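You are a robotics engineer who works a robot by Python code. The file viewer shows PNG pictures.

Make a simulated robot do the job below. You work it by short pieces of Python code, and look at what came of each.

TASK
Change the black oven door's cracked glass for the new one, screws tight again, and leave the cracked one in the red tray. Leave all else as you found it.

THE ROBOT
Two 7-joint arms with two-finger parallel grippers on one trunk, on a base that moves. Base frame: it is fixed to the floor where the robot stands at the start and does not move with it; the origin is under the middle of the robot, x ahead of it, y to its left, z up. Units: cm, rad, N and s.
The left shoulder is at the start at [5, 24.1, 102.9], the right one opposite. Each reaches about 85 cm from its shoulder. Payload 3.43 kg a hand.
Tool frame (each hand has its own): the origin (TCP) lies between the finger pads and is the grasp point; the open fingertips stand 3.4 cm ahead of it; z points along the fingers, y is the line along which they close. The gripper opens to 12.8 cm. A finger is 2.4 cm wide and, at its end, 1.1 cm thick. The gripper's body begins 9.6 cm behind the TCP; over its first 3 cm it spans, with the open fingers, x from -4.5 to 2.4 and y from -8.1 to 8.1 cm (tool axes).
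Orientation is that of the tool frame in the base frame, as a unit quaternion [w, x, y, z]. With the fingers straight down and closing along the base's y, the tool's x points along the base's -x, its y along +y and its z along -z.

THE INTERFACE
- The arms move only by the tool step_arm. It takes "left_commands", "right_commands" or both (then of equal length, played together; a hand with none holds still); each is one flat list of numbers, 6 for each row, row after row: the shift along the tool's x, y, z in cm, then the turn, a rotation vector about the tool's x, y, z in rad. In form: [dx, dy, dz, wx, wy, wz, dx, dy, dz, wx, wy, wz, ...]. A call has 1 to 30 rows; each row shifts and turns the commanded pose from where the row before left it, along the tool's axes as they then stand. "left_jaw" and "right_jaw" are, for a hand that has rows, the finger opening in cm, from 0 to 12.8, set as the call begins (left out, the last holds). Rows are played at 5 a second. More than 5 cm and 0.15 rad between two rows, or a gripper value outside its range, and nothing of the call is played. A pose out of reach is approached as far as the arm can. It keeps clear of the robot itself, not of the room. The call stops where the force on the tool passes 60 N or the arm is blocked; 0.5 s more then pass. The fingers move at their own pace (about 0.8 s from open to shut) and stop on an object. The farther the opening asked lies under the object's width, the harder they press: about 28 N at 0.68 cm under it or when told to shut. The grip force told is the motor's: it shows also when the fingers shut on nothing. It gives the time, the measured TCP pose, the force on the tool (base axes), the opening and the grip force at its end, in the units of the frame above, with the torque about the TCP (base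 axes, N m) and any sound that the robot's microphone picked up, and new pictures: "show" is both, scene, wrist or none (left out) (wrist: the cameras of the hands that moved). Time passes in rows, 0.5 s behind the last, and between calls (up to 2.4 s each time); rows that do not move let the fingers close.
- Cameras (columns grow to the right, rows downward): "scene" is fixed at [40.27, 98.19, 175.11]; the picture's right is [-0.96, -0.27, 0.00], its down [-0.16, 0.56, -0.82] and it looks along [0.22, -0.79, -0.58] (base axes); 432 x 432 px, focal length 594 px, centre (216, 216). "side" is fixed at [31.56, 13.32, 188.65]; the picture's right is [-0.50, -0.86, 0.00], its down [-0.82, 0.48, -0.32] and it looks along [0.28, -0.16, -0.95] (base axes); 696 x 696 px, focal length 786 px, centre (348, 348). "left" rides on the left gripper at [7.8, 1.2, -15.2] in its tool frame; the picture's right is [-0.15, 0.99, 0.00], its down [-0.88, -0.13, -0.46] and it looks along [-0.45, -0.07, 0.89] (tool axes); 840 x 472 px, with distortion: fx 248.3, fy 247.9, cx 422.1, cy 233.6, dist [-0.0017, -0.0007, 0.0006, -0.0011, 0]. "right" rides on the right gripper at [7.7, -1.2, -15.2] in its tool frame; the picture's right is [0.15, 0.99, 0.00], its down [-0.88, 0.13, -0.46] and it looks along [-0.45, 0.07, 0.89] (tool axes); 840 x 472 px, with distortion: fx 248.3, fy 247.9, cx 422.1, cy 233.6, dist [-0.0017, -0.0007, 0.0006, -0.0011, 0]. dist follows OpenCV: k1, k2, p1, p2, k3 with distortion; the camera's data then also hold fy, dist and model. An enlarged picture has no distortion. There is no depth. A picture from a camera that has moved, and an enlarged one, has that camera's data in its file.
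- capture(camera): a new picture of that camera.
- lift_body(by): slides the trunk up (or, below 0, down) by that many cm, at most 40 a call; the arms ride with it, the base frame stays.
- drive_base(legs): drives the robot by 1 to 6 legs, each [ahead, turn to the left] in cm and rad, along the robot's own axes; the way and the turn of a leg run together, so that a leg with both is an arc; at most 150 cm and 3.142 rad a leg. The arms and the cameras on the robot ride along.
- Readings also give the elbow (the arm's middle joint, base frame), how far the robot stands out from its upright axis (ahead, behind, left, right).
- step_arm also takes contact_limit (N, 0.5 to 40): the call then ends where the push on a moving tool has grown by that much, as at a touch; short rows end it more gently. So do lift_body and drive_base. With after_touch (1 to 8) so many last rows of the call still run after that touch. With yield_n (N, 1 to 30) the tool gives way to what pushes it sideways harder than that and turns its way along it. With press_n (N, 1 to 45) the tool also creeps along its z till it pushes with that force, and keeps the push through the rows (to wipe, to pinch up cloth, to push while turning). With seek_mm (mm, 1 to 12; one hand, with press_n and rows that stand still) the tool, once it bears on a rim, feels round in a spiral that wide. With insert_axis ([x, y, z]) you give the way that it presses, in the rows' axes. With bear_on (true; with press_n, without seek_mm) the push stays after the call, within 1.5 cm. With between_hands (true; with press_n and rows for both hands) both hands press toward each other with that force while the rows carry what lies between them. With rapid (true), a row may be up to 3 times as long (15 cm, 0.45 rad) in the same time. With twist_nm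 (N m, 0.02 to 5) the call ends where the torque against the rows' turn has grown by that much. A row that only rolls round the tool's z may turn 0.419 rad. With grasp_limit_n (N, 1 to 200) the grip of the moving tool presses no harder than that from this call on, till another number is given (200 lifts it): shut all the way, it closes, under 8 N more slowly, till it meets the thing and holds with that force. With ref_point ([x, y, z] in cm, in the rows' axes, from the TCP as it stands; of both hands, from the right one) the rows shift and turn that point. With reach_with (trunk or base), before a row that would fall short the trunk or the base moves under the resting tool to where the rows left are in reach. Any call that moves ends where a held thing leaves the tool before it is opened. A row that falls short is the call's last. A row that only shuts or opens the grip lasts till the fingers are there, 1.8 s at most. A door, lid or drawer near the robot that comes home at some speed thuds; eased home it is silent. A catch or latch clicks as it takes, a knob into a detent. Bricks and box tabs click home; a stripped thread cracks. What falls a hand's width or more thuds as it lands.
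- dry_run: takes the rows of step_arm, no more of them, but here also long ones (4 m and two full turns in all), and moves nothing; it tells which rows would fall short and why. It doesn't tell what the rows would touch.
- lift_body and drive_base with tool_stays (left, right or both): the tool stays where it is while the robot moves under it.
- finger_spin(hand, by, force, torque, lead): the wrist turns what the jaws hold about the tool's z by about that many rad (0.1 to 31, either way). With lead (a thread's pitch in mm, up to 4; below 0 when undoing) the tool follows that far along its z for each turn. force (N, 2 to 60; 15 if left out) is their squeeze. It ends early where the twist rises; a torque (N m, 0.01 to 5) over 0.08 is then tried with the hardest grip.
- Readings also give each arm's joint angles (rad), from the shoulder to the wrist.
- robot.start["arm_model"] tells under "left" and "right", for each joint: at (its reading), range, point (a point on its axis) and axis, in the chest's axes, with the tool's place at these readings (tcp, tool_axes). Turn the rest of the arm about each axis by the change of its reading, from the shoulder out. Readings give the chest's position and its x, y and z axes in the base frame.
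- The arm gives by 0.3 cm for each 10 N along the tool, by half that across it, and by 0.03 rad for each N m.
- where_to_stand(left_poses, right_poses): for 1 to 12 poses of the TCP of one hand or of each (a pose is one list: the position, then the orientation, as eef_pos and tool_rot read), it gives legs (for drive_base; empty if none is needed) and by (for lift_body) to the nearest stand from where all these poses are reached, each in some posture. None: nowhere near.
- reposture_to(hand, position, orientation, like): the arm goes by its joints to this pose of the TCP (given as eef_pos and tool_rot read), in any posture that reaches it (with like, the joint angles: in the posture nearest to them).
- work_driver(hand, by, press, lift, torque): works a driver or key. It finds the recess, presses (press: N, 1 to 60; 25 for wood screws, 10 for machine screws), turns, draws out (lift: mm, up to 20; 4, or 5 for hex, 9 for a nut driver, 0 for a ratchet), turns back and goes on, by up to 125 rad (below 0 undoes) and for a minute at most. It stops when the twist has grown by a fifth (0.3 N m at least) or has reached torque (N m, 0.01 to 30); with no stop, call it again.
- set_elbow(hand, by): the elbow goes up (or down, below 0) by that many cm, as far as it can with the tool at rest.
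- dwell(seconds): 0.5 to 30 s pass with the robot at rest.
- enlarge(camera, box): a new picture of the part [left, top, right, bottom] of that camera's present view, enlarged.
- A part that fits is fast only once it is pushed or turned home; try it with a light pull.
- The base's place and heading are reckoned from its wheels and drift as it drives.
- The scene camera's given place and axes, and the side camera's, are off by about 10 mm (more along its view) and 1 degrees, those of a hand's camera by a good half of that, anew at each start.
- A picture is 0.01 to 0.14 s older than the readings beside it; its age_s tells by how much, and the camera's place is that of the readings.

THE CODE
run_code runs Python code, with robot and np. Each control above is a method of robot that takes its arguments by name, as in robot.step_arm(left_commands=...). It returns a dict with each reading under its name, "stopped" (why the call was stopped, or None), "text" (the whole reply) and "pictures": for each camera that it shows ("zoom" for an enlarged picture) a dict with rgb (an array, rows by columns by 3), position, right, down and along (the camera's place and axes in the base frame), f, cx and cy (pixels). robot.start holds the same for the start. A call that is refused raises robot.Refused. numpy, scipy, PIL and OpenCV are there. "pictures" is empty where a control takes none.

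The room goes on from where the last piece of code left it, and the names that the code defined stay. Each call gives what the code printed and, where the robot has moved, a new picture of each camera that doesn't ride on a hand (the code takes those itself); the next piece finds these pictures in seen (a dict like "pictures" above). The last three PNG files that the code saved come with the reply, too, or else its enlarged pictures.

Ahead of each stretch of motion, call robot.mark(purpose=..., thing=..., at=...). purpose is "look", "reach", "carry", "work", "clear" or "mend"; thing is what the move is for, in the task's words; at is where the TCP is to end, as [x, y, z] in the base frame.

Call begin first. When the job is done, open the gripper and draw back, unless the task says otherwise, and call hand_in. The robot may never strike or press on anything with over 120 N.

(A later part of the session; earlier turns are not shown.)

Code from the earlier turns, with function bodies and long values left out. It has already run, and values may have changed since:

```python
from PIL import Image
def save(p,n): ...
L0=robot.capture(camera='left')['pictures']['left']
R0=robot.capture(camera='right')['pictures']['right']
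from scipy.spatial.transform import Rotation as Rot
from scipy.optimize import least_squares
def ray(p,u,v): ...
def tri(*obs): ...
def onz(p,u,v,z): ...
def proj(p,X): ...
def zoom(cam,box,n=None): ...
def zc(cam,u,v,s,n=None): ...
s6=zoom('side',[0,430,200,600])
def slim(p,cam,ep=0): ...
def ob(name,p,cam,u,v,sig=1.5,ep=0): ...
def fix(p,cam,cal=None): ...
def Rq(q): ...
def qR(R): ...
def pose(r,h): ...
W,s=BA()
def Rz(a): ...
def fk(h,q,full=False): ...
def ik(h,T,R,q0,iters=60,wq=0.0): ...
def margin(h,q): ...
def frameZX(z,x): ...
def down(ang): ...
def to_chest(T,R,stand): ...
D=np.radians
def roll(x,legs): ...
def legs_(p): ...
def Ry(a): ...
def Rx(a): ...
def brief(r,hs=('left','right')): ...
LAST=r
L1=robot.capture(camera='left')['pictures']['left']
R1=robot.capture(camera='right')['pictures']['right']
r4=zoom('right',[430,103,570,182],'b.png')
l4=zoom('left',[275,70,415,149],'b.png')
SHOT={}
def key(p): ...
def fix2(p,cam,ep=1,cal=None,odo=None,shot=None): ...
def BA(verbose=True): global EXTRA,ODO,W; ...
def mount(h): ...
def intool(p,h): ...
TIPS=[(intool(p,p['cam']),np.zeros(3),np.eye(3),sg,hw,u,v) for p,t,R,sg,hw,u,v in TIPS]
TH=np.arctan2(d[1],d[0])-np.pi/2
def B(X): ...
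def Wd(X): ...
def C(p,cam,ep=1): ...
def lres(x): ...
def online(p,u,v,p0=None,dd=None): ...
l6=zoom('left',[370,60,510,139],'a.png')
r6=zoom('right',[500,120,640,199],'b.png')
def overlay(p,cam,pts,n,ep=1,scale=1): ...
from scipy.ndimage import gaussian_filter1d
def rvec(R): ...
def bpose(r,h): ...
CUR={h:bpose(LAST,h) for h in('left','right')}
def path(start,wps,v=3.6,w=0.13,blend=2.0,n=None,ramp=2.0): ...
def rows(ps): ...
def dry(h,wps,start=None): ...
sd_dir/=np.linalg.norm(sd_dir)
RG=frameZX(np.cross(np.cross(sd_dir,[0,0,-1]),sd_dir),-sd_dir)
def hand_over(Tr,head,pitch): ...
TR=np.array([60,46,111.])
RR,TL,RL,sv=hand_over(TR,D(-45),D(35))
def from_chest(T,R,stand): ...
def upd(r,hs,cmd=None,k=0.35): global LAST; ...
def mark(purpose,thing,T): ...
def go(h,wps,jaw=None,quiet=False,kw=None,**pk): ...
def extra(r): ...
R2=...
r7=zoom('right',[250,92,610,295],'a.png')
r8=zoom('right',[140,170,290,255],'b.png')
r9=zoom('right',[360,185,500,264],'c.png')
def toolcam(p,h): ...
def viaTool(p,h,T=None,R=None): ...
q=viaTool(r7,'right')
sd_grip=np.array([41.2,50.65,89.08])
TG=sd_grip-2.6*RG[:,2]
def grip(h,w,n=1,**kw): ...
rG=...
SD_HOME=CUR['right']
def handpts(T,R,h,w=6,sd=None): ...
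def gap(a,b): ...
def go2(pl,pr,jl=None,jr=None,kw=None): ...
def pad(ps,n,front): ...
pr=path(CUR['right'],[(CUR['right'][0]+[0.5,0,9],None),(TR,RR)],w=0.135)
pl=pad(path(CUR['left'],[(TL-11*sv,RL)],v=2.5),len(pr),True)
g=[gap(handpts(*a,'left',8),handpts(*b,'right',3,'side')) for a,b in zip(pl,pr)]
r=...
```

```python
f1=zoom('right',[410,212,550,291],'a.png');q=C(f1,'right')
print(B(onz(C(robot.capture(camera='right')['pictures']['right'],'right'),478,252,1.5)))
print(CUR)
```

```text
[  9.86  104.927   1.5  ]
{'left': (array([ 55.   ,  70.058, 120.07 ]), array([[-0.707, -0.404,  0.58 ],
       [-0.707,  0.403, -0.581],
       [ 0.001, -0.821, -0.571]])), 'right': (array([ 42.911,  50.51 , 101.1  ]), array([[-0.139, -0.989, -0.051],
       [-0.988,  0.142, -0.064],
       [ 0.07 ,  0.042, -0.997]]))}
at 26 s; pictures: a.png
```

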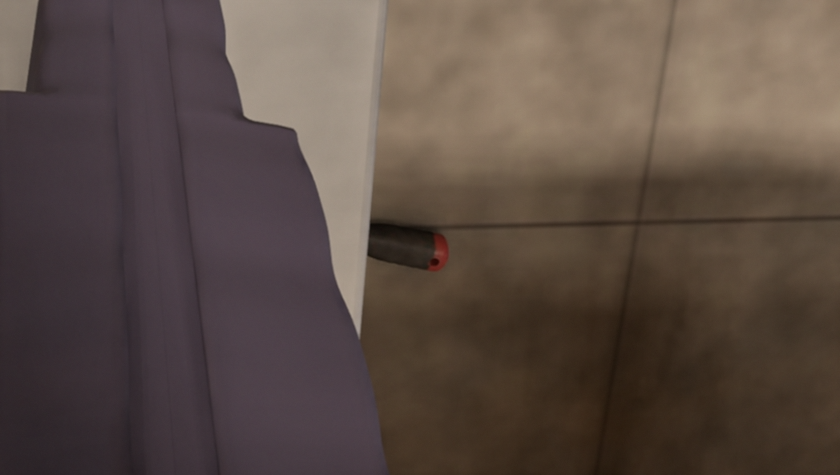

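```python
R3=robot.capture(camera='right')['pictures']['right'];L3=robot.capture(camera='left')['pictures']['left']
cL0,cR0,cL1,cR1,cR2,cR3,cL3=C(L0,'left',0),C(R0,'right',0),C(L1,'left'),C(R1,'right'),C(R2,'right'),C(R3,'right'),C(L3,'left')
print('sd butt',B(onz(C(f1,'right'),447,252,1.6)),'sd mid',B(onz(C(f1,'right'),370,240,1.6)))
print('leg1 foot',[B(onz(c,*uv,0)) for c,uv in((cL0,(568,151)),(cR0,(590,207)),(cL1,(515,77)),(cR1,(565,130)),(cR3,(735,253)),(cR2,(724,295)))])
print('leg2 foot',[B(onz(c,*uv,0)) for c,uv in((cL1,(638,91)),(cR1,(656,174)),(cR3,(690,335)),(cR2,(692,372)))])
print('wood table corner',B(tri((cL1,647,54),(cR1,733,177))[0]), B(tri((cL0,770,238),(cR1,733,177))[0]))
print('wall base',[B(onz(c,*uv,0)) for c,uv in((cL1,(603,228)),(cL1,(655,110)),(cL1,(440,226)),(cL3,(600,180)),(cL3,(760,370)))])
f2=zoom('right',[640,200,840,470],'a.png');f3=zoom('left',[560,0,840,330],'b.png')
```

```text
sd butt [  6.226 106.13    1.6  ] sd mid [ 13.193 104.752   1.6  ]
leg1 foot [array([ 23.3  , 108.113,   0.   ]), array([ 23.664, 108.499,   0.   ]), array([ 22.944, 107.901,   0.   ]), array([ 23.324, 107.89 ,   0.   ]), array([-138.637,  110.187,    0.   ]), array([-136.725,  109.99 ,    0.   ])]
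leg2 foot [array([ 22.724, 168.641,   0.   ]), array([ 23.104, 169.438,   0.   ]), array([-139.527,  172.079,   -0.   ]), array([-154.31 ,  171.284,    0.   ])]
wood table corner [ 27.416 104.353  85.414] [ 27.128 106.904  83.34 ]
wall base [array([ 95.534, 183.229,   0.   ]), array([ 29.776, 181.111,   0.   ]), array([104.256,  82.562,   0.   ]), array([106.608,  68.614,   0.   ]), array([106.184, 160.949,   0.   ])]
at 26 s; pictures: a.png, b.png
```

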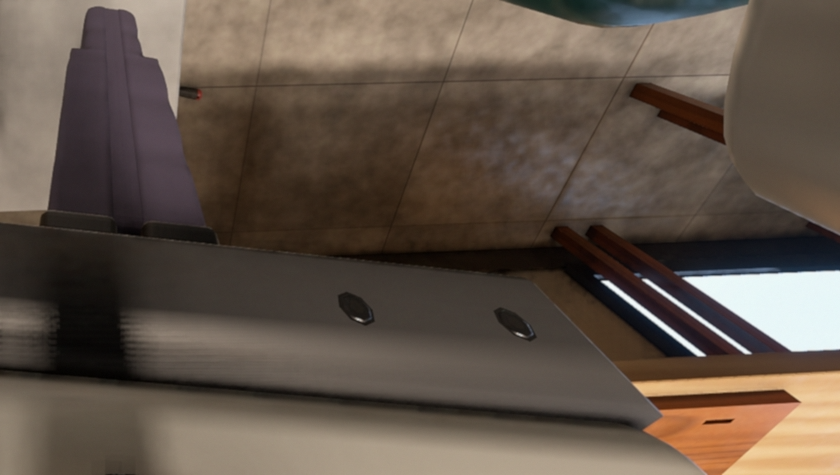

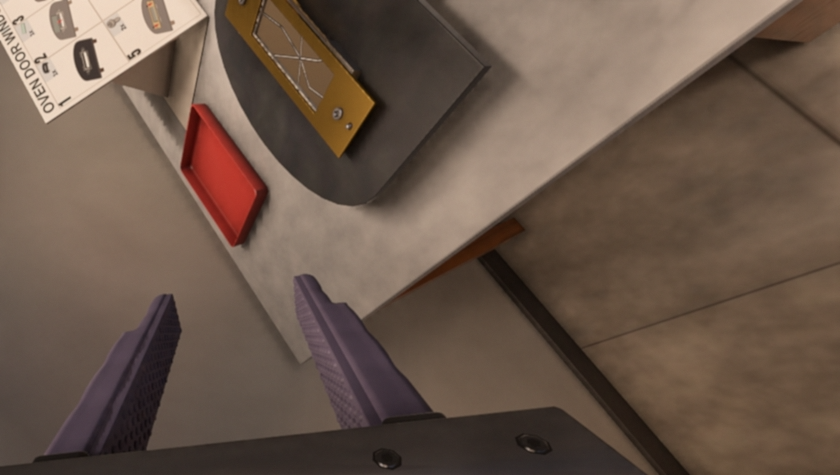

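```python
print({k:(v if k!='rgb' else v.shape) for k,v in rG.items()})
im=Image.fromarray(rG['rgb']).crop((320,180,540,400)).resize((880,880),Image.BICUBIC);im=Image.fromarray(np.clip(np.asarray(im)*1.8,0,255).astype('uint8'));im.save('a.png')
qa,qb=C(r7,'right'),C(rG,'right')
for nm,a_,b_ in(('hole',(457,65),(465,85)),('neck',(421,236),(420,273)),('front',(415,286),(411,324)),('backline',(447,72),(450,92))):
    X,e=tri((qa,*a_),(qb,*b_));print(nm,B(X),e,SD_HOME[1].T@(B(X)-SD_HOME[0]))
qt=toolcam(rG,'right')
for sy in(-1,1): print(proj(qt,[1.13,sy*1.43,3.4]))
# profile of the handle from the far view
def profile(p,q,p0,dd,ks):
    im=p['rgb'].astype(float);out=[]
    for k in ks:
        X=p0+dd*k;n=np.cross(dd,X-q['position']);n/=np.linalg.norm(n);o=np.linspace(-2.3,2.3,231)
        uv=np.array([proj(q,X+n*t) for t in o])-.5
        from scipy.ndimage import map_coordinates
        g=map_coordinates(im[:,:,1],[uv[:,1],uv[:,0]],order=1);dg=np.gradient(gaussian_filter1d(g,1.5))
        a_=o[np.argmin(dg[:80])];b_=o[150+np.argmax(dg[150:])];out.append((k,(b_-a_),(a_+b_)/2))
    return np.array(out)
butt=Wd([41.36,42.25,89.52]);print(profile(r4,C(r4,'right'),butt,Wd(sd_dir),np.arange(.5,11,.5)).T)
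```

```text
{'position': array([ 55.3 ,  26.29, 107.34]), 'right': array([-0.978,  0.211,  0.007]), 'down': array([0.196, 0.894, 0.404]), 'along': array([ 0.079,  0.396, -0.915]), 'f': 469.1, 'cx': 404.3, 'cy': 291.7, 'age_s': 0.028, 'rgb': (475, 840, 3)}
hole [40.734 43.7   87.219] [0.009 0.009] [6.829 0.515 4.823]
neck [41.432 50.424 89.705] [0.073 0.073] [ 0.253 -0.168  1.963]
front [41.416 52.69  89.626] [0.115 0.115] [-2.014 -0.147  1.915]
backline [40.881 43.992 83.515] [0.058 0.058] [6.329 0.369 8.505]
[387.91  231.918]
[458.648 241.365]
[[ 0.5   1.    1.5   2.    2.5   3.    3.5   4.    4.5   5.    5.5   6.    6.5   7.    7.5   8.    8.5   9.    9.5  10.   10.5 ]
 [ 2.68  3.2   3.26  3.28  3.22  3.28  3.24  3.24  3.22  3.24  3.18  3.14  3.02  2.86  2.66  2.48  2.42  2.5   2.64  2.5   1.78]
 [-0.    0.04  0.05  0.04  0.05  0.04  0.04  0.04  0.05  0.04  0.05  0.05  0.05  0.05  0.05  0.04  0.03  0.03  0.02  0.05  0.05]]
at 26 s; pictures: a.png
```

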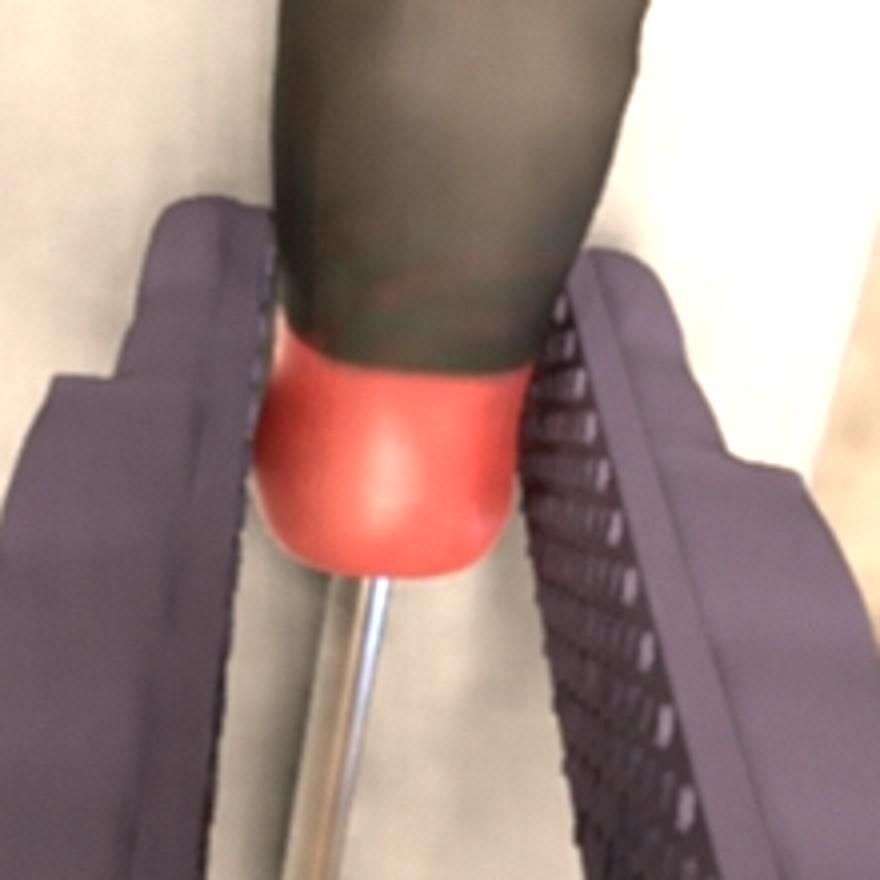

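```python
from scipy.ndimage import map_coordinates
def prof2(p,q,p0,dd,ks,ch=1,rng=(1.0,2.2)):
    im=p['rgb'].astype(float)[:,:,ch];out=[]
    for k in ks:
        X=p0+dd*k;n=np.cross(dd,X-q['position']);n/=np.linalg.norm(n);o=np.linspace(-2.4,2.4,481)
        uv=np.array([proj(q,X+n*t) for t in o])-.5
        g=map_coordinates(im,[uv[:,1],uv[:,0]],order=1);dg=np.abs(np.gradient(gaussian_filter1d(g,3)))
        a_=o[np.argmax(dg*((-o>rng[0])&(-o<rng[1])))];b_=o[np.argmax(dg*((o>rng[0])&(o<rng[1])))];out.append((k,(b_-a_),(a_+b_)/2))
    return np.array(out)
ks=np.arange(2,5.6,.5)
print('far',prof2(r4,C(r4,'right'),butt,Wd(sd_dir),ks).T[1], prof2(s6,C(s6,'side',0),butt,Wd(sd_dir),ks).T[1],prof2(l4,C(l4,'left'),butt,Wd(sd_dir),ks).T[1])
print('7cm above',prof2(r7,C(r7,'right'),butt,Wd(sd_dir),ks).T[1:])
for z in(2.2,2.6,3.0): print(z,prof2(rG,toolcam(rG,'right'),np.array([8.4,0,z]),np.array([-1.,0,0]),ks).T[1:])
```

```text
far [3.26 3.22 3.29 3.22 3.24 3.2  3.24 3.19] [3.45 3.43 3.48 3.43 3.44 3.42 3.41 3.37] [3.26 3.22 3.28 3.23 3.24 3.19 3.24 3.19]
7cm above [[3.3   3.27  3.34  3.28  3.28  3.24  3.28  3.23 ]
 [0.11  0.105 0.1   0.1   0.1   0.1   0.1   0.095]]
2.2 [[3.25  3.21  3.29  3.21  3.24  3.18  3.24  3.17 ]
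 [0.025 0.015 0.025 0.015 0.02  0.02  0.01  0.015]]
2.6 [[3.34  3.29  3.37  3.31  3.31  3.27  3.3   3.26 ]
 [0.06  0.055 0.055 0.055 0.055 0.055 0.04  0.05 ]]
3.0 [[3.41  3.37  3.42  3.37  3.38  3.37  3.35  3.36 ]
 [0.095 0.095 0.09  0.095 0.09  0.095 0.085 0.09 ]]
at 26 s; pictures: none, as the robot has not moved
```

```python
def stand_now(r):
    cp=B(r['chest position']);ca=np.array(r['chest axes']);return (cp[0],cp[1],np.arctan2(ca[0,1],ca[0,0])-TH,cp[2])
STAND0=stand_now(LAST);print(STAND0)
mark('mend','screwdriver',[11.5,105,4])
r=robot.drive_base(legs=[[-12.,0.],[0.,float(D(80))]]);upd(r,['left','right']);brief(r);extra(r);print(stand_now(r))
L4=robot.capture(camera='left')['pictures']['left'];save(L4,'a.png');R4=robot.capture(camera='right')['pictures']['right'];save(R4,'b.png')
```

```text
(np.float64(17.246560547059914), np.float64(33.835678643949144), np.float64(0.2446450824101672), np.float64(114.62))
t 30.8 stopped: None
  left bench [-25.275  73.234 120.11 ] z [ 0.653  0.5   -0.569] x [ 0.608 -0.794 -0.   ] F [0.7, -0.4, 0.2] M [0.0, -0.01, 0.06] w 6.52 g 0.1 q [2.585, 1.347, -2.1, 1.836, 2.381, -1.121, 1.025]
  right bench [ -7.519  58.504 101.1  ] z [ 0.056 -0.06  -0.997] x [ 0.961 -0.269  0.07 ] F [0.1, -0.4, 1.0] M [-0.02, -0.02, 0.0] w 0.0 g 20.0 q [1.89, -0.11, -1.524, 1.637, -1.18, 1.597, -2.574]
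(np.float64(5.489970080024317), np.float64(30.87696598632122), np.float64(1.681708401039326), np.float64(114.66))
at 31 s; pictures: scene, side, a.png, b.png
```

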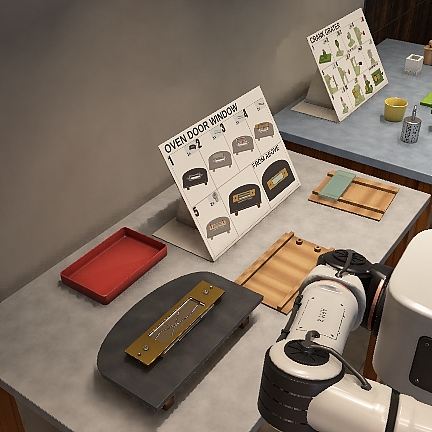

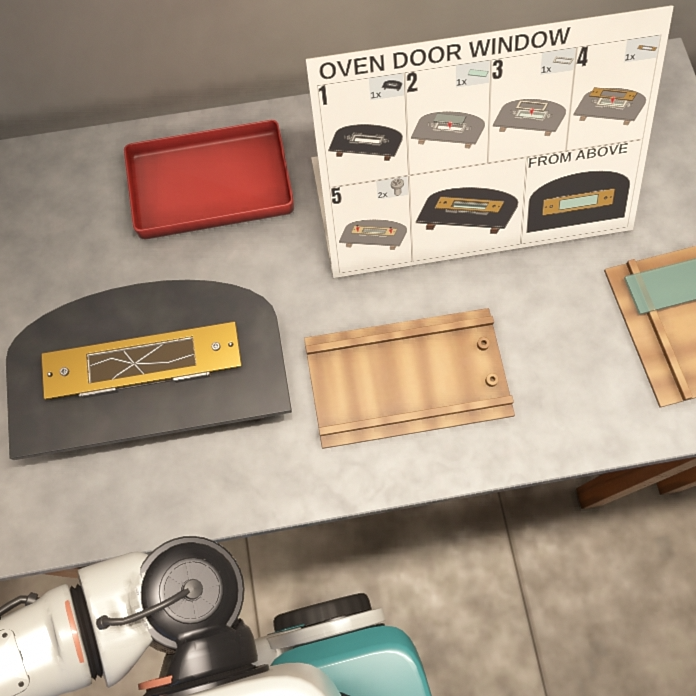

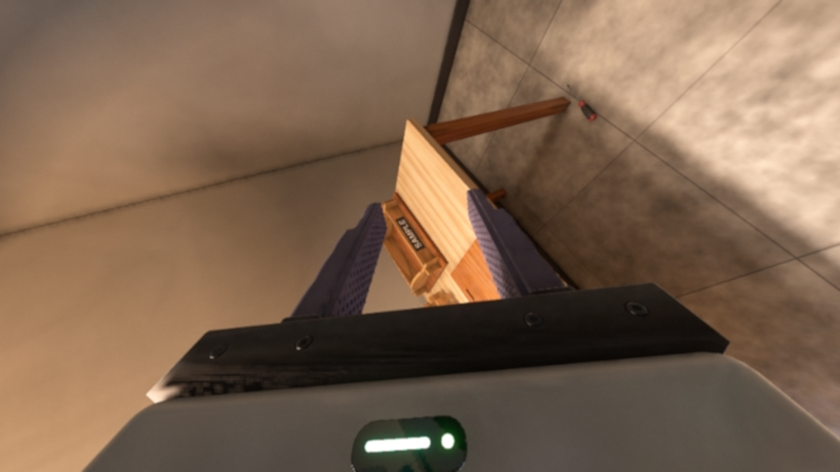

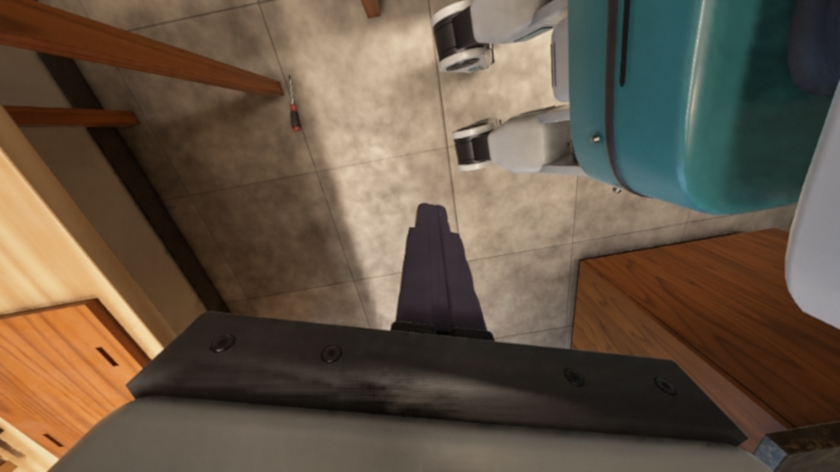

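```python
f4=zoom('right',[225,62,365,141],'a.png');f5=zoom('left',[510,62,650,141],'b.png')
cR4,cL4=C(R4,'right'),C(L4,'left')
print('cabinet',[B(onz(cR4,*uv,0)) for uv in((580,260),(572,345),(780,229))])
print('cab edge ray',[B(onz(cR4,770,440,z)) for z in(60,70,80,85,90)])
print('leg',B(onz(cR4,283,89,0)),B(onz(cL4,568,103,0)),'bench leg',B(onz(cR4,372,16,0)))
print('sd',B(onz(cR4,296,131,1.6)),B(onz(cR4,290,76,.5)),B(onz(cL4,595,120,1.6)),B(onz(cL4,567,84,.5)))
print('corner',B(tri((cL4,408,120),(cL1,640,53),(cR1,723,171))[0]))
for z in (83,85,87): print('edge',z,[B(onz(cR4,*uv,z)) for uv in((0,150),(95,295))],[B(onz(cL4,*uv,z)) for uv in((408,120),(470,192))])
print('knees',B(onz(cR4,436,40,42)),B(onz(cR4,456,150,42)))
```

```text
cabinet [array([-80.81 , -23.605,  -0.   ]), array([-146.311,  -26.199,    0.   ]), array([ -79.056, -134.078,    0.   ])]
cab edge ray [array([-147.24 ,  -78.661,   60.   ]), array([-121.023,  -54.097,   70.   ]), array([-94.807, -29.533,  80.   ]), array([-81.698, -17.251,  85.   ]), array([-68.59 ,  -4.969,  90.   ])]
leg [ 19.586 106.885   0.   ] [ 18.089 108.102   0.   ] bench leg [37.893 66.93   0.   ]
sd [  3.873 106.361   1.6  ] [ 23.408 102.462   0.5  ] [  3.004 106.118   1.6  ] [ 23.644 102.532   0.5  ]
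corner [ 26.372 106.422  81.783]
edge 83 [array([  3.608, 107.391,  83.   ]), array([-17.338, 109.929,  83.   ])] [array([ 25.854, 107.038,  83.   ]), array([ -6.398, 106.581,  83.   ])]
edge 85 [array([  3.357, 104.443,  85.   ]), array([-16.318, 106.827,  85.   ])] [array([ 23.316, 104.916,  85.   ]), array([ -7.493, 104.479,  85.   ])]
edge 87 [array([  3.107, 101.496,  87.   ]), array([-15.297, 103.726,  87.   ])] [array([ 20.778, 102.794,  87.   ]), array([ -8.588, 102.378,  87.   ])]
knees [17.548 49.622 42.   ] [-8.651 46.906 42.   ]
at 31 s; pictures: a.png, b.png
```

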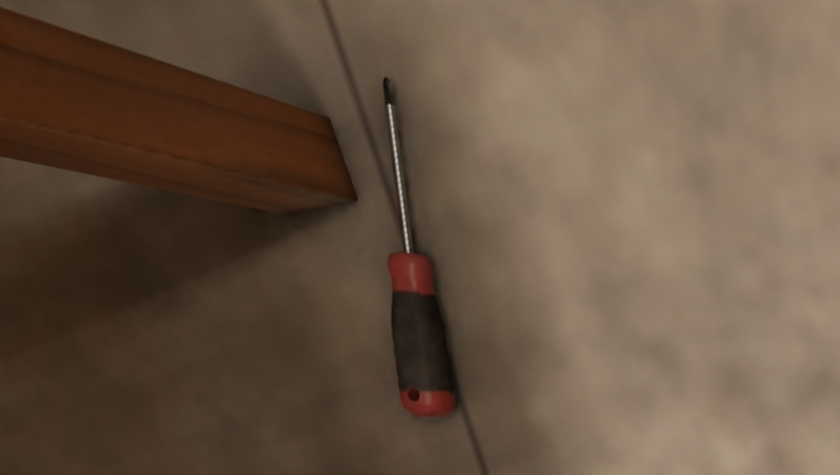

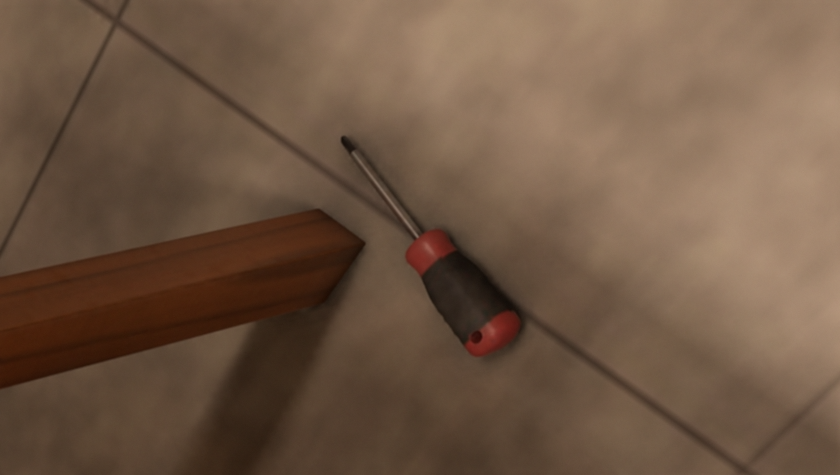

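```python
qa,qb=C(f4,'right'),C(f5,'left')
print('leg corner',B(onz(qa,357,199,0)),B(onz(qb,365,243,0)),'tip',B(onz(qa,386,78,.5)),B(onz(qb,344,136,.5)),'front',B(onz(qa,408,253,1.3)),'butt',B(onz(qa,429,412,1.7)))
def hand_over(Tr,head,pitch,zr=2.05,back=2.2):
    s=np.array([np.cos(head)*np.cos(pitch),np.sin(head)*np.cos(pitch),-np.sin(pitch)])
    Rr=frameZX(np.cross(np.cross(s,[0,0,-1]),s),-s);ax=np.array(Tr)+zr*Rr[:,2]
    Rl=frameZX(s,[np.sin(head),-np.cos(head),0]);return Rr,ax-back*s,Rl,s
RR,TL,RL,sv=hand_over(TR,D(-45),D(35))
SN=stand_now(LAST)
def here(T,R): return from_chest(*to_chest(T,R,STAND0),SN)
mid=(np.array([52,48,106.]),Rot.from_rotvec(rvec(RR@RG.T)/2).as_matrix()@RG)
pl=[CUR['left'],CUR['left'],here(TL-11*sv,RL),here(TL-3*sv,RL),here(TL,RL)];pr=[CUR['right'],here(*mid),here(TR,RR),here(TR,RR),here(TR,RR)]
print(robot.dry_run(left_commands=rows(pl),right_commands=rows(pr))['text'])
x0=np.array(SN[:3]);goal=np.array([-3.5,65.9,D(140)])
f=lambda p:[[p[0],0],[p[1],goal[2]-x0[2]]]
sol=least_squares(lambda p:roll(x0,f(p))[-1,:2]-goal[:2],[20,15]);print(f(sol.x),sol.fun)
mark('mend','screwdriver',[8.2,105.4,3.7])
r=robot.drive_base(legs=[[float(a),float(b)] for a,b in f(sol.x)]);upd(r,['left','right']);brief(r);extra(r);print(stand_now(r))
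R5=robot.capture(camera='right')['pictures']['right'];save(R5,'b.png')
```

```text
leg corner [ 17.481 107.1     0.   ] [ 17.121 107.131   0.   ] tip [ 23.816 102.616   0.5  ] [ 23.378 102.51    0.5  ] front [ 13.759 104.339   1.3  ] butt [  4.005 106.098   1.7  ]
every row is in reach
[[np.float64(23.170908558749417), 0], [np.float64(13.940875568321905), np.float64(0.7617525517527353)]] [0. 0.]
t 34.7 stopped: None
  left bench [-55.067  74.091 120.02 ] z [ 0.108  0.814 -0.57 ] x [ 0.991 -0.131  0.   ] F [-0.3, 1.1, 0.3] M [-0.02, 0.0, 0.01] w 6.52 g 0.1 q [2.581, 1.347, -2.098, 1.836, 2.381, -1.121, 1.023]
  right bench [-32.154  76.317 101.26 ] z [ 0.082 -0.002 -0.997] x [0.869 0.489 0.071] F [0.3, -0.2, -0.5] M [-0.01, 0.0, -0.01] w 0.0 g 19.8 q [1.89, -0.108, -1.524, 1.639, -1.18, 1.597, -2.573]
(np.float64(-3.469804772730241), np.float64(65.91284666010972), np.float64(2.4667454326843345), np.float64(114.62))
at 35 s; pictures: scene, side, b.png
```

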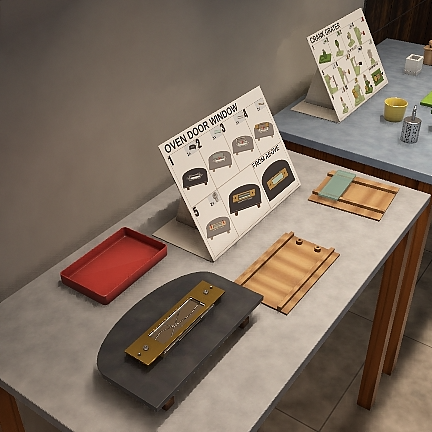

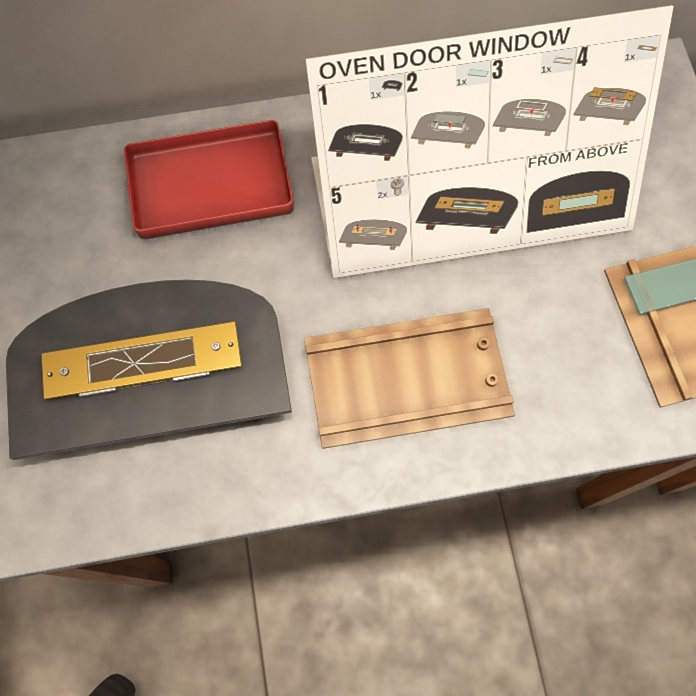

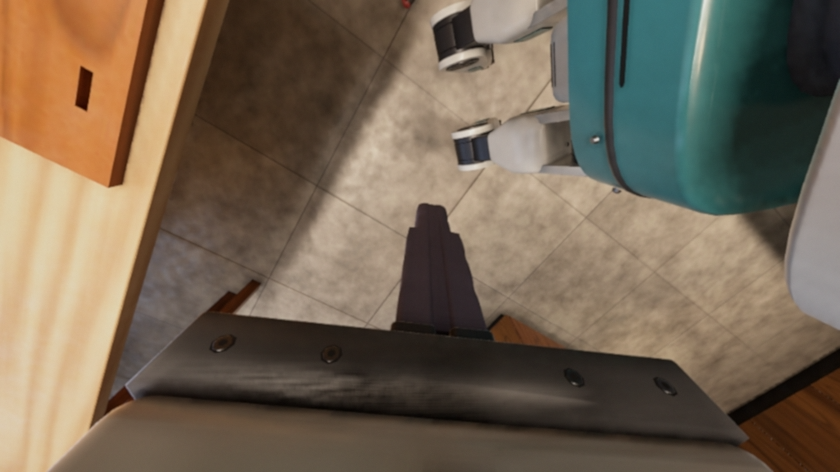

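```python
f6=zoom('right',[20,0,380,202],'a.png');cR5=C(R5,'right');SN=stand_now(LAST)
def toC(X): return to_chest(X,np.eye(3),SN)[0]
f7=zoom('right',[410,0,690,200],'b.png')
for uv in((207,0),(150,205),(75,440),(230,0),(165,225),(93,420)):
    print(uv,[B(onz(cR5,*uv,z))[:2] for z in(85,82,79,76,73)])
for uv in((433,30),(440,68),(455,135),(458,165)):
    print(uv,[toC(B(onz(cR5,*uv,z))) for z in(40,45)])
```

```text
(207, 0) [array([-29.924, 102.97 ]), array([-30.188, 105.068]), array([-30.452, 107.166]), array([-30.716, 109.265]), array([-30.98 , 111.363])]
(150, 205) [array([-53.933, 101.69 ]), array([-56.521, 103.664]), array([-59.11 , 105.639]), array([-61.698, 107.613]), array([-64.287, 109.587])]
(75, 440) [array([-112.3  ,  100.376]), array([-120.539,  102.223]), array([-128.779,  104.07 ]), array([-137.019,  105.918]), array([-145.258,  107.765])]
(230, 0) [array([-28.629, 101.298]), array([-28.767, 103.234]), array([-28.906, 105.17 ]), array([-29.044, 107.107]), array([-29.183, 109.043])]
(165, 225) [array([-55.631,  99.491]), array([-58.384, 101.252]), array([-61.137, 103.013]), array([-63.89 , 104.774]), array([-66.643, 106.536])]
(93, 420) [array([-103.655,   98.837]), array([-111.057,  100.534]), array([-118.46 ,  102.232]), array([-125.862,  103.93 ]), array([-133.265,  105.628])]
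(433, 30) [array([ 17.05 , -16.782, -74.62 ]), array([ 17.78 , -15.493, -69.62 ])]
(440, 68) [array([ 17.114,  -8.598, -74.62 ]), array([ 17.84 ,  -7.847, -69.62 ])]
(455, 135) [array([ 16.487,   8.315, -74.62 ]), array([ 17.254,   7.953, -69.62 ])]
(458, 165) [array([ 17.245,  16.785, -74.62 ]), array([ 17.962,  15.865, -69.62 ])]
at 35 s; pictures: a.png, b.png
```

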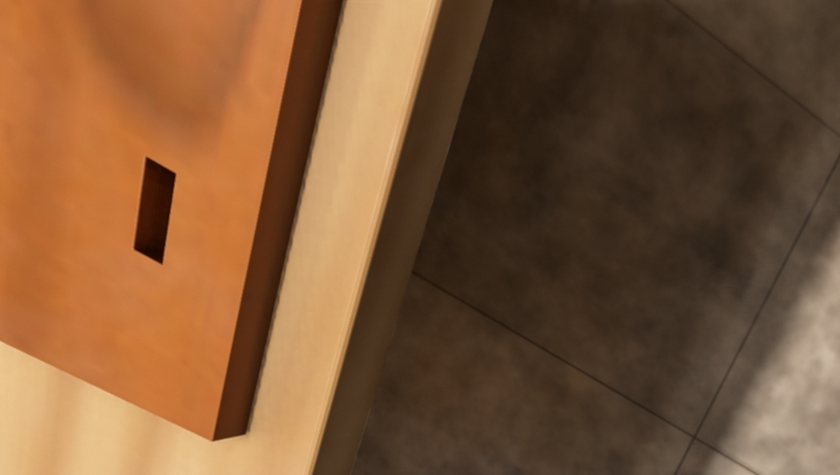

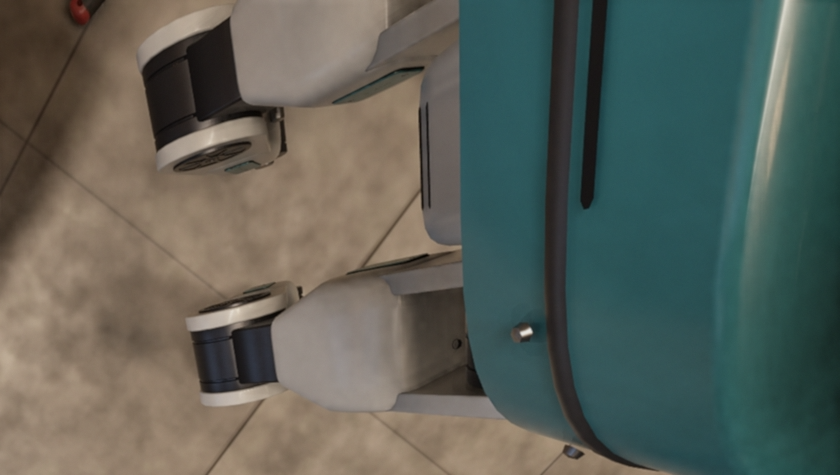

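```python
r=robot.lift_body(by=7.5);upd(r,['left','right']);SN=stand_now(r);print(SN,r['stopped'])
def fc(T,ang): return from_chest(np.array(T,float),down(D(ang)),SN)
def elb(r,h='right'):
    e=B(r[h+'_elbow']);c=to_chest(e,np.eye(3),stand_now(r))[0];print('elbow bench',e,'chest',c,'d',round(.625*c[0]-.78*c[1],1))
elb(r)
W1=fc([29,-7,-53],165);W2=fc([23,-16,-73],95);W3=fc([15,-33,-80],28)
rr=dry('right',[W1,W2,W3])
mark('mend','screwdriver',[8.2,105.4,3.7])
r=go('right',[W1],jaw=6.0,v=3.4);elb(r)
```

```text
(np.float64(-3.429927515605759), np.float64(65.94903787954522), np.float64(2.467242742757718), np.float64(122.18)) None
elbow bench [-18.44  101.901 131.89 ] chest [ 34.173 -18.711   9.71 ] d 36.0
right hand would fall short: row 3 (row 3: the arm would meet the robot's body; short by 16.0 cm and 0.925 rad; another posture of the arm reaches the last pose; with reach_with the robot looks for a place from which the rows are in reach)
t 39.7 stopped: None
  right bench [-21.87  89.42  69.06] z [-0.004 -0.001 -1.   ] x [ 0.593 -0.805 -0.002] F [-0.5, 0.8, 0.4] M [0.0, 0.0, 0.03] w 5.99 g 0.0 q [1.196, 0.281, -2.199, 1.766, -2.166, 0.988, -1.093]
   err [-0.158 -0.105 -0.12 ] rows 15
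   >> right joints allow a turn about the tool's z of: [4.887, -2.094]
elbow bench [ -9.556 110.513 110.36 ] chest [ 32.607 -31.028 -11.9  ] d 44.6
at 40 s; pictures: scene, side
```

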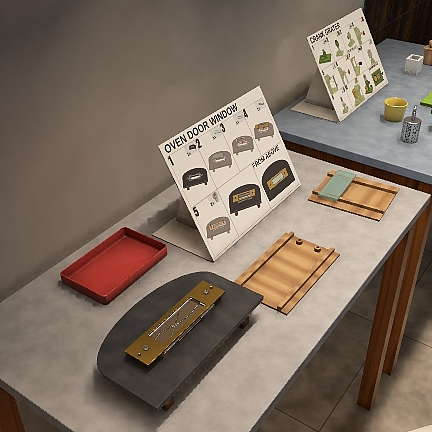

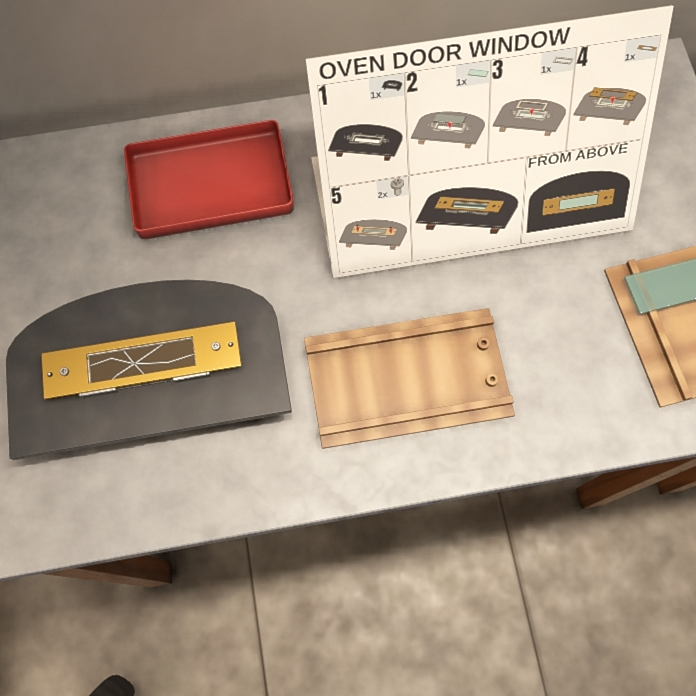

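```python
r=robot.set_elbow(hand='right',by=-18);upd(r,['right']);brief(r,['right']);extra(r);elb(r)
SN=stand_now(r)
for w in ([fc([25,-16,-73],110),fc([20,-28,-79],70),fc([15,-33,-80],28)],[fc([27,-14,-74],130),fc([24,-29,-78],90),fc([15,-35,-80],28)]): dry('right',w)
save(robot.capture(camera='right')['pictures']['right'],'a.png')
```

```text
t 41.9 stopped: None
  right bench [-21.866  89.41   69.09 ] z [-0.003 -0.003 -1.   ] x [ 0.595 -0.804  0.001] F [-0.2, 0.5, 0.1] M [0.02, 0.01, -0.01] w 5.99 g 0.0 q [0.157, 0.272, -0.925, 1.77, -2.85, 1.642, -1.939]
elbow bench [ 7.351 97.003 92.2  ] chest [ 10.911 -30.952 -30.05 ] d 31.0
right hand would fall short: row 2, 3 (row 2: the arm would meet the robot's body; short by 9.9 cm and 0.489 rad; another posture of the arm reaches the last pose; with reach_with the robot looks for a place from which the rows are in reach)
every row is in reach
at 42 s; pictures: scene, side, a.png
```

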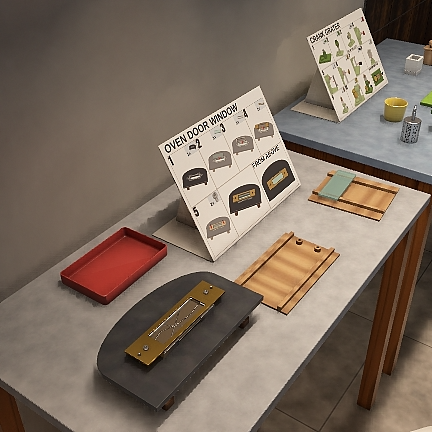

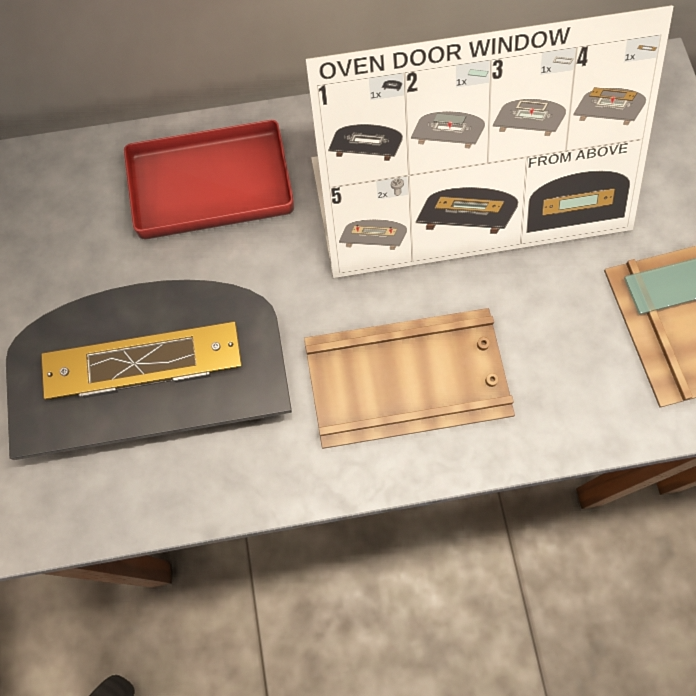

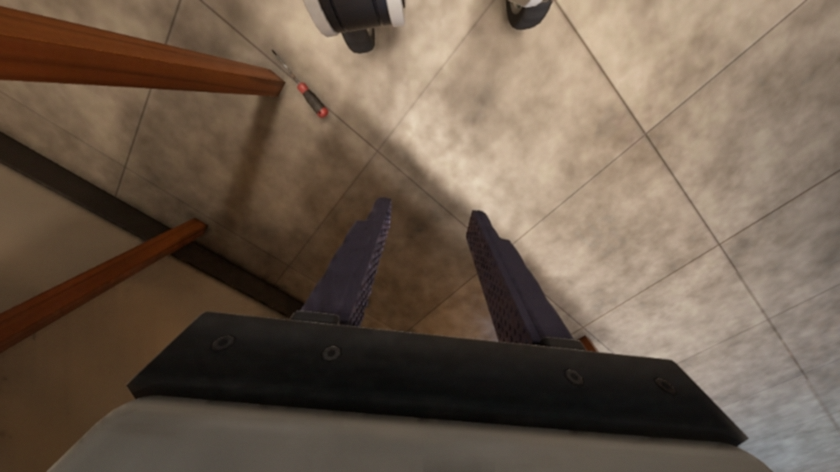

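```python
for w in ([fc([27,-12,-70],70),fc([22,-22,-80],35),fc([15,-30,-82],28)],[fc([28,-12,-72],60),fc([23,-23,-80],28),fc([15,-32,-82],28)],[fc([28,-12,-72],60),fc([24,-23,-80],10),fc([14,-33,-82],10)]): dry('right',w)
# predicted elbow with a least-motion solver
q=np.array(LAST['right_joint angles'])
ps=path(CUR['right'],[fc([28,-12,-72],60),fc([23,-23,-80],28),fc([15,-32,-82],28)])
for T,R in ps[::2]:
    q,e=ik('right',*to_chest(T,R,SN),q);p=fk('right',q,True)[2];dd=lambda c:.625*c[0]-.78*c[1]
    k=np.clip((-41-p[3][2])/(p[5][2]-p[3][2]+1e-6),0,1)
    print(round(e,2),q.round(2),'elbow',p[3].round(1),round(dd(p[3]),1),'wrist',p[5].round(1),'d at slab',round(dd(p[3]+k*(p[5]-p[3])),1))
```

```text
right hand would fall short: row 2, 3 (row 2: the arm would meet the robot's body; short by 1.8 cm and 0.07 rad; another posture of the arm reaches the last pose; with reach_with the robot looks for a place from which the rows are in reach)
right hand would fall short: row 2, 3 (row 2: the arm would meet the robot's body; short by 1.3 cm and 0.052 rad; another posture of the arm reaches the last pose; with reach_with the robot looks for a place from which the rows are in reach)
right hand would fall short: row 3 (row 3: the arm would meet the robot's body; short by 11.7 cm and 0.0 rad; another posture of the arm reaches the last pose; with reach_with the robot looks for a place from which the rows are in reach)
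0.0 [ 0.18  0.29 -0.96  1.77 -2.82  1.63 -1.91] elbow [ 11.6 -31.4 -29.4] 31.8 wrist [ 29.   -6.9 -29.6] d at slab 23.5
0.0 [ 0.18  0.3  -0.97  1.73 -2.82  1.58 -1.78] elbow [ 11.5 -31.7 -29.4] 31.9 wrist [ 28.9  -7.2 -30.9] d at slab 23.7
0.0 [ 0.17  0.31 -0.99  1.66 -2.82  1.49 -1.53] elbow [ 11.3 -32.1 -29.4] 32.1 wrist [ 28.8  -8.  -33.5] d at slab 24.2
0.0 [ 0.17  0.32 -1.01  1.58 -2.82  1.4  -1.29] elbow [ 11.2 -32.2 -29.4] 32.1 wrist [ 28.6  -8.7 -36.2] d at slab 24.7
0.0 [ 0.17  0.31 -1.02  1.48 -2.82  1.31 -1.04] elbow [ 11.1 -32.1 -29.4] 32.0 wrist [ 28.5  -9.4 -38.8] d at slab 25.1
0.0 [ 0.17  0.3  -1.03  1.38 -2.82  1.22 -0.8 ] elbow [ 11.1 -31.7 -29.5] 31.6 wrist [ 28.3 -10.1 -41.5] d at slab 25.8
0.0 [ 0.17  0.28 -1.03  1.26 -2.82  1.13 -0.57] elbow [ 11.2 -31.  -29.7] 31.1 wrist [ 28.2 -10.8 -44.1] d at slab 27.2
0.0 [ 0.17  0.24 -1.03  1.13 -2.82  1.04 -0.35] elbow [ 11.3 -29.9 -29.9] 30.4 wrist [ 28.1 -11.6 -46.8] d at slab 27.9
0.0 [ 0.15  0.23 -1.    1.   -2.82  0.92 -0.16] elbow [ 10.8 -29.6 -30. ] 29.8 wrist [ 27.1 -14.  -49.8] d at slab 28.7
0.0 [ 0.1   0.24 -0.91  0.85 -2.8   0.75 -0.04] elbow [  9.4 -30.  -30.2] 29.3 wrist [ 24.8 -19.  -53.5] d at slab 29.8
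0.0 [ 0.08  0.25 -0.84  0.66 -2.72  0.57 -0.01] elbow [  8.7 -30.2 -30.2] 29.0 wrist [ 21.9 -24.1 -56.5] d at slab 30.4
0.0 [ 0.01  0.32 -0.84  0.61 -2.6   0.43 -0.12] elbow [  6.6 -32.4 -29.9] 29.4 wrist [ 17.3 -29.4 -57.8] d at slab 31.1
0.0 [-0.01  0.34 -0.85  0.55 -2.48  0.35 -0.23] elbow [  6.  -33.1 -29.7] 29.6 wrist [ 15.  -32.  -58.4] d at slab 31.4
at 42 s; pictures: scene, side
```

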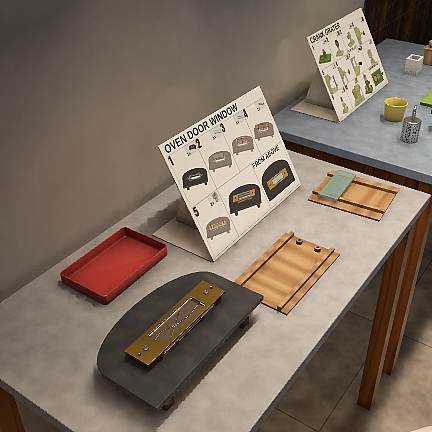

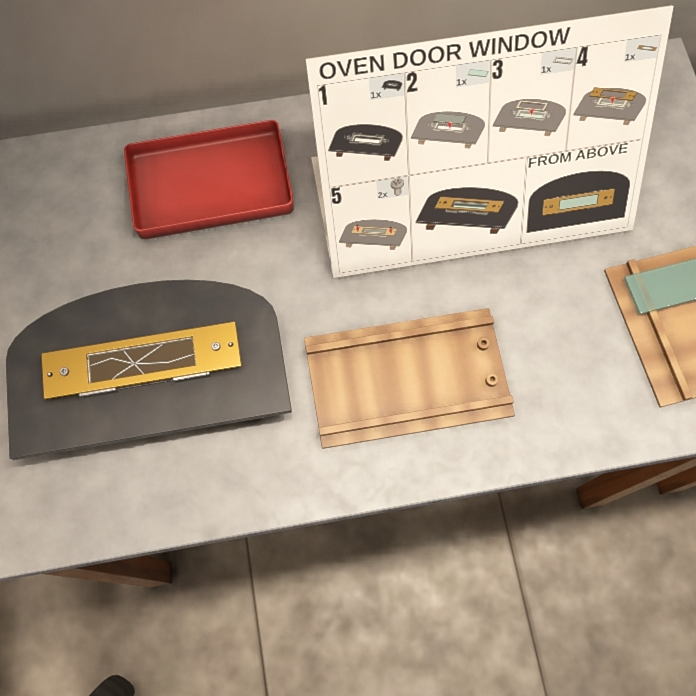

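```python
def predict(w,show=3):
    q=np.array(LAST['right_joint angles']);ps=path(CUR['right'],w);out=[]
    for T,R in ps:
        q,e=ik('right',*to_chest(T,R,SN),q);p=fk('right',q,True)[2];dd=lambda c:.625*c[0]-.78*c[1]
        k=np.clip((79-SN[3]-p[3][2])/(p[5][2]-p[3][2]+1e-6),0,1);out.append((dd(p[3]),dd(p[3]+k*(p[5]-p[3]))))
    print('   max d elbow/slab',np.max(out,0).round(1),'end elbow',p[3].round(1),round(out[-1][0],1),q.round(2))
    if len(ps)<=31: print('   ',robot.dry_run(right_commands=rows(ps))['text'][:170])
    else: dry('right',w)
for w in ([[27,-13,-72,100],[24,-27,-79,60],[14,-36,-80,28]],[[28,-14,-72,70],[24,-28,-79,35],[13,-37,-80,28]],[[27,-14,-74,130],[23,-28,-79,80],[11,-38,-79,28]],[[28,-14,-72,70],[23,-30,-80,28],[10,-38,-79,28]]):
    print(w);predict([fc(a[:3],a[3]) for a in w])
R6=robot.capture(camera='right')['pictures']['right'];f8=zoom('right',[230,45,370,124],'a.png')
```

```text
[[27, -13, -72, 100], [24, -27, -79, 60], [14, -36, -80, 28]]
   max d elbow/slab [32.2 33.3] end elbow [  2.2 -35.6 -28.7] 29.1 [-0.16  0.41 -0.55  0.74 -2.52  0.46 -0.43]
    every row is in reach
[[28, -14, -72, 70], [24, -28, -79, 35], [13, -37, -80, 28]]
   max d elbow/slab [32.2 33.9] end elbow [  2.5 -36.8 -28.2] 30.3 [-0.14  0.46 -0.68  0.73 -2.44  0.41 -0.38]
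    every row is in reach
[[27, -14, -74, 130], [23, -28, -79, 80], [11, -38, -79, 28]]
   max d elbow/slab [32.2 33. ] end elbow [ -1.5 -35.6 -28.1] 26.8 [-0.29  0.4  -0.32  0.83 -2.55  0.49 -0.59]
    every row is in reach
[[28, -14, -72, 70], [23, -30, -80, 28], [10, -38, -79, 28]]
   max d elbow/slab [32.2 34. ] end elbow [ -0.  -38.5 -27.1] 30.0 [-0.24  0.52 -0.67  0.84 -2.48  0.39 -0.32]
    every row is in reach
at 42 s; pictures: scene, side, a.png
```

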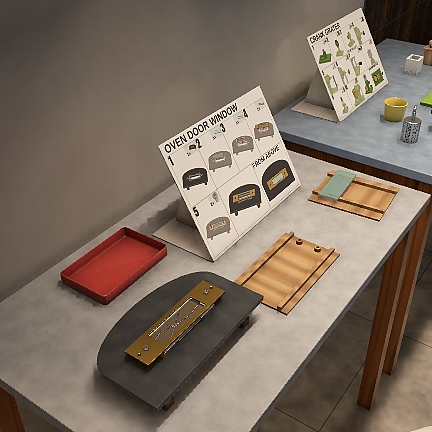

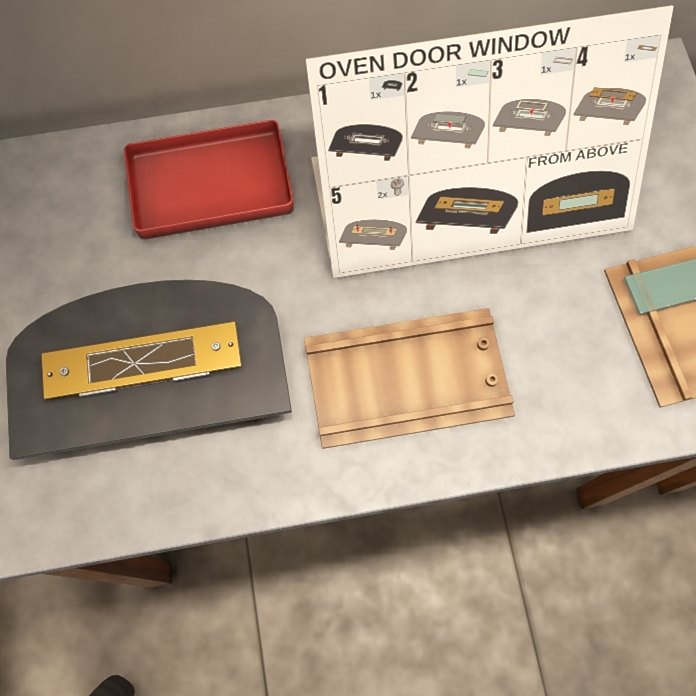

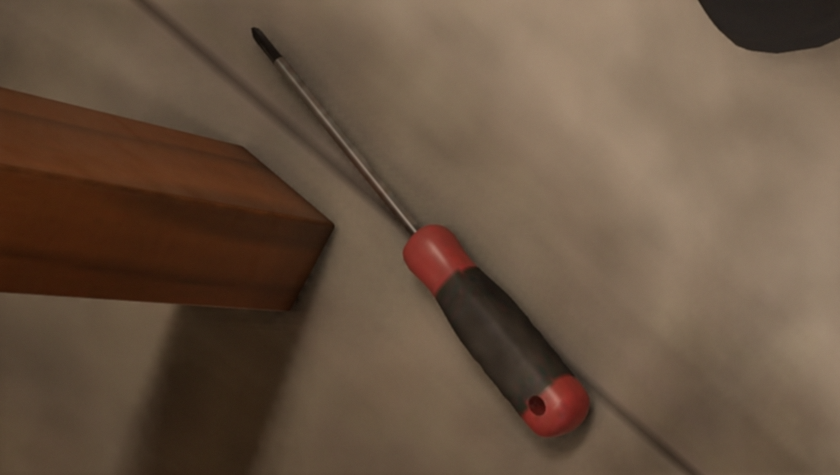

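```python
qa=C(f8,'right');print(LAST['stands out'],LAST['trunk travel left (down, up)'])
print('leg',B(onz(qa,334,225,0)),B(onz(qa,242,146,0)),B(onz(qa,292,310,0)))
tip=B(onz(qa,254,28,.55));fr=B(onz(qa,420,236,1.3));bt=B(onz(qa,562,418,1.7));print(tip,fr,bt)
dd=(fr-tip)/np.linalg.norm(fr-tip);G=fr+dd*6.3;print(G,np.degrees(np.arctan2(dd[1],dd[0])))
for b_ in (0,4,5,6):
    st_=(SN[0]-b_*np.cos(SN[2]),SN[1]-b_*np.sin(SN[2]),SN[2],82.9);c=to_chest([G[0],G[1],3.65+23.6],np.eye(3),st_)[0];print(b_,c,np.linalg.norm(c-[5,-24.1,0]))
```

```text
[49.1, 28.0, 60.3, 37.4] [-39.3, 0.8]
leg [ 17.009 107.635   0.   ] [ 21.813 107.84    0.   ] [ 16.632 112.311  -0.   ]
[ 23.428 103.173   0.55 ] [ 13.308 104.785   1.3  ] [  3.867 106.518   1.7  ]
[  7.103 105.772   1.76 ] 170.95359144444106
0 [ 16.58  -37.646 -55.65 ] 58.43389169308391
4 [ 20.58  -37.646 -55.65 ] 59.356192718369776
5 [ 21.58  -37.646 -55.65 ] 59.62647979652623
6 [ 22.58  -37.646 -55.65 ] 59.912240584298374
at 42 s; pictures: none, as the robot has not moved
```

```python
r=robot.drive_base(legs=[[-5.,0.]]);upd(r,['left','right']);SN=stand_now(r);print(SN,r['stopped'])
w=[fc(a[:3],a[3]) for a in [[27,-13,-72,100],[24,-27,-79,60],[19,-35,-79.3,30]]]
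predict(w)
ps=path(CUR['right'],w)
if 'every row' in robot.dry_run(right_commands=rows(ps))['text']:
    r=go('right',w);elb(r);print(r['stands out'])
    save(robot.capture(camera='right')['pictures']['right'],'a.png')
```

```text
(np.float64(0.4989213232677859), np.float64(62.79159479988694), np.float64(2.46679680443658), np.float64(122.2)) None
   max d elbow/slab [32.3 35.1] end elbow [  5.  -35.  -29.1] 30.4 [-0.06  0.39 -0.56  0.72 -2.54  0.54 -0.44]
    every row is in reach
t 47.8 stopped: None
  right bench [  7.526 101.977  43.   ] z [ 0.    -0.004 -1.   ] x [-0.989  0.15  -0.001] F [0.8, 0.8, 1.2] M [-0.01, 0.03, 0.0] w 5.99 g 0.0 q [0.0, 0.456, -0.806, 0.721, -2.426, 0.49, -0.318]
   err [-0.003 -0.014  0.1  ] rows 21
   >> right joints allow a turn about the tool's z of: [3.84, -4.538]
elbow bench [18.319 95.518 94.06 ] chest [  6.514 -36.698 -28.17 ] d 32.7
[49.1, 28.0, 60.3, 43.4]
at 48 s; pictures: scene, side, a.png
```

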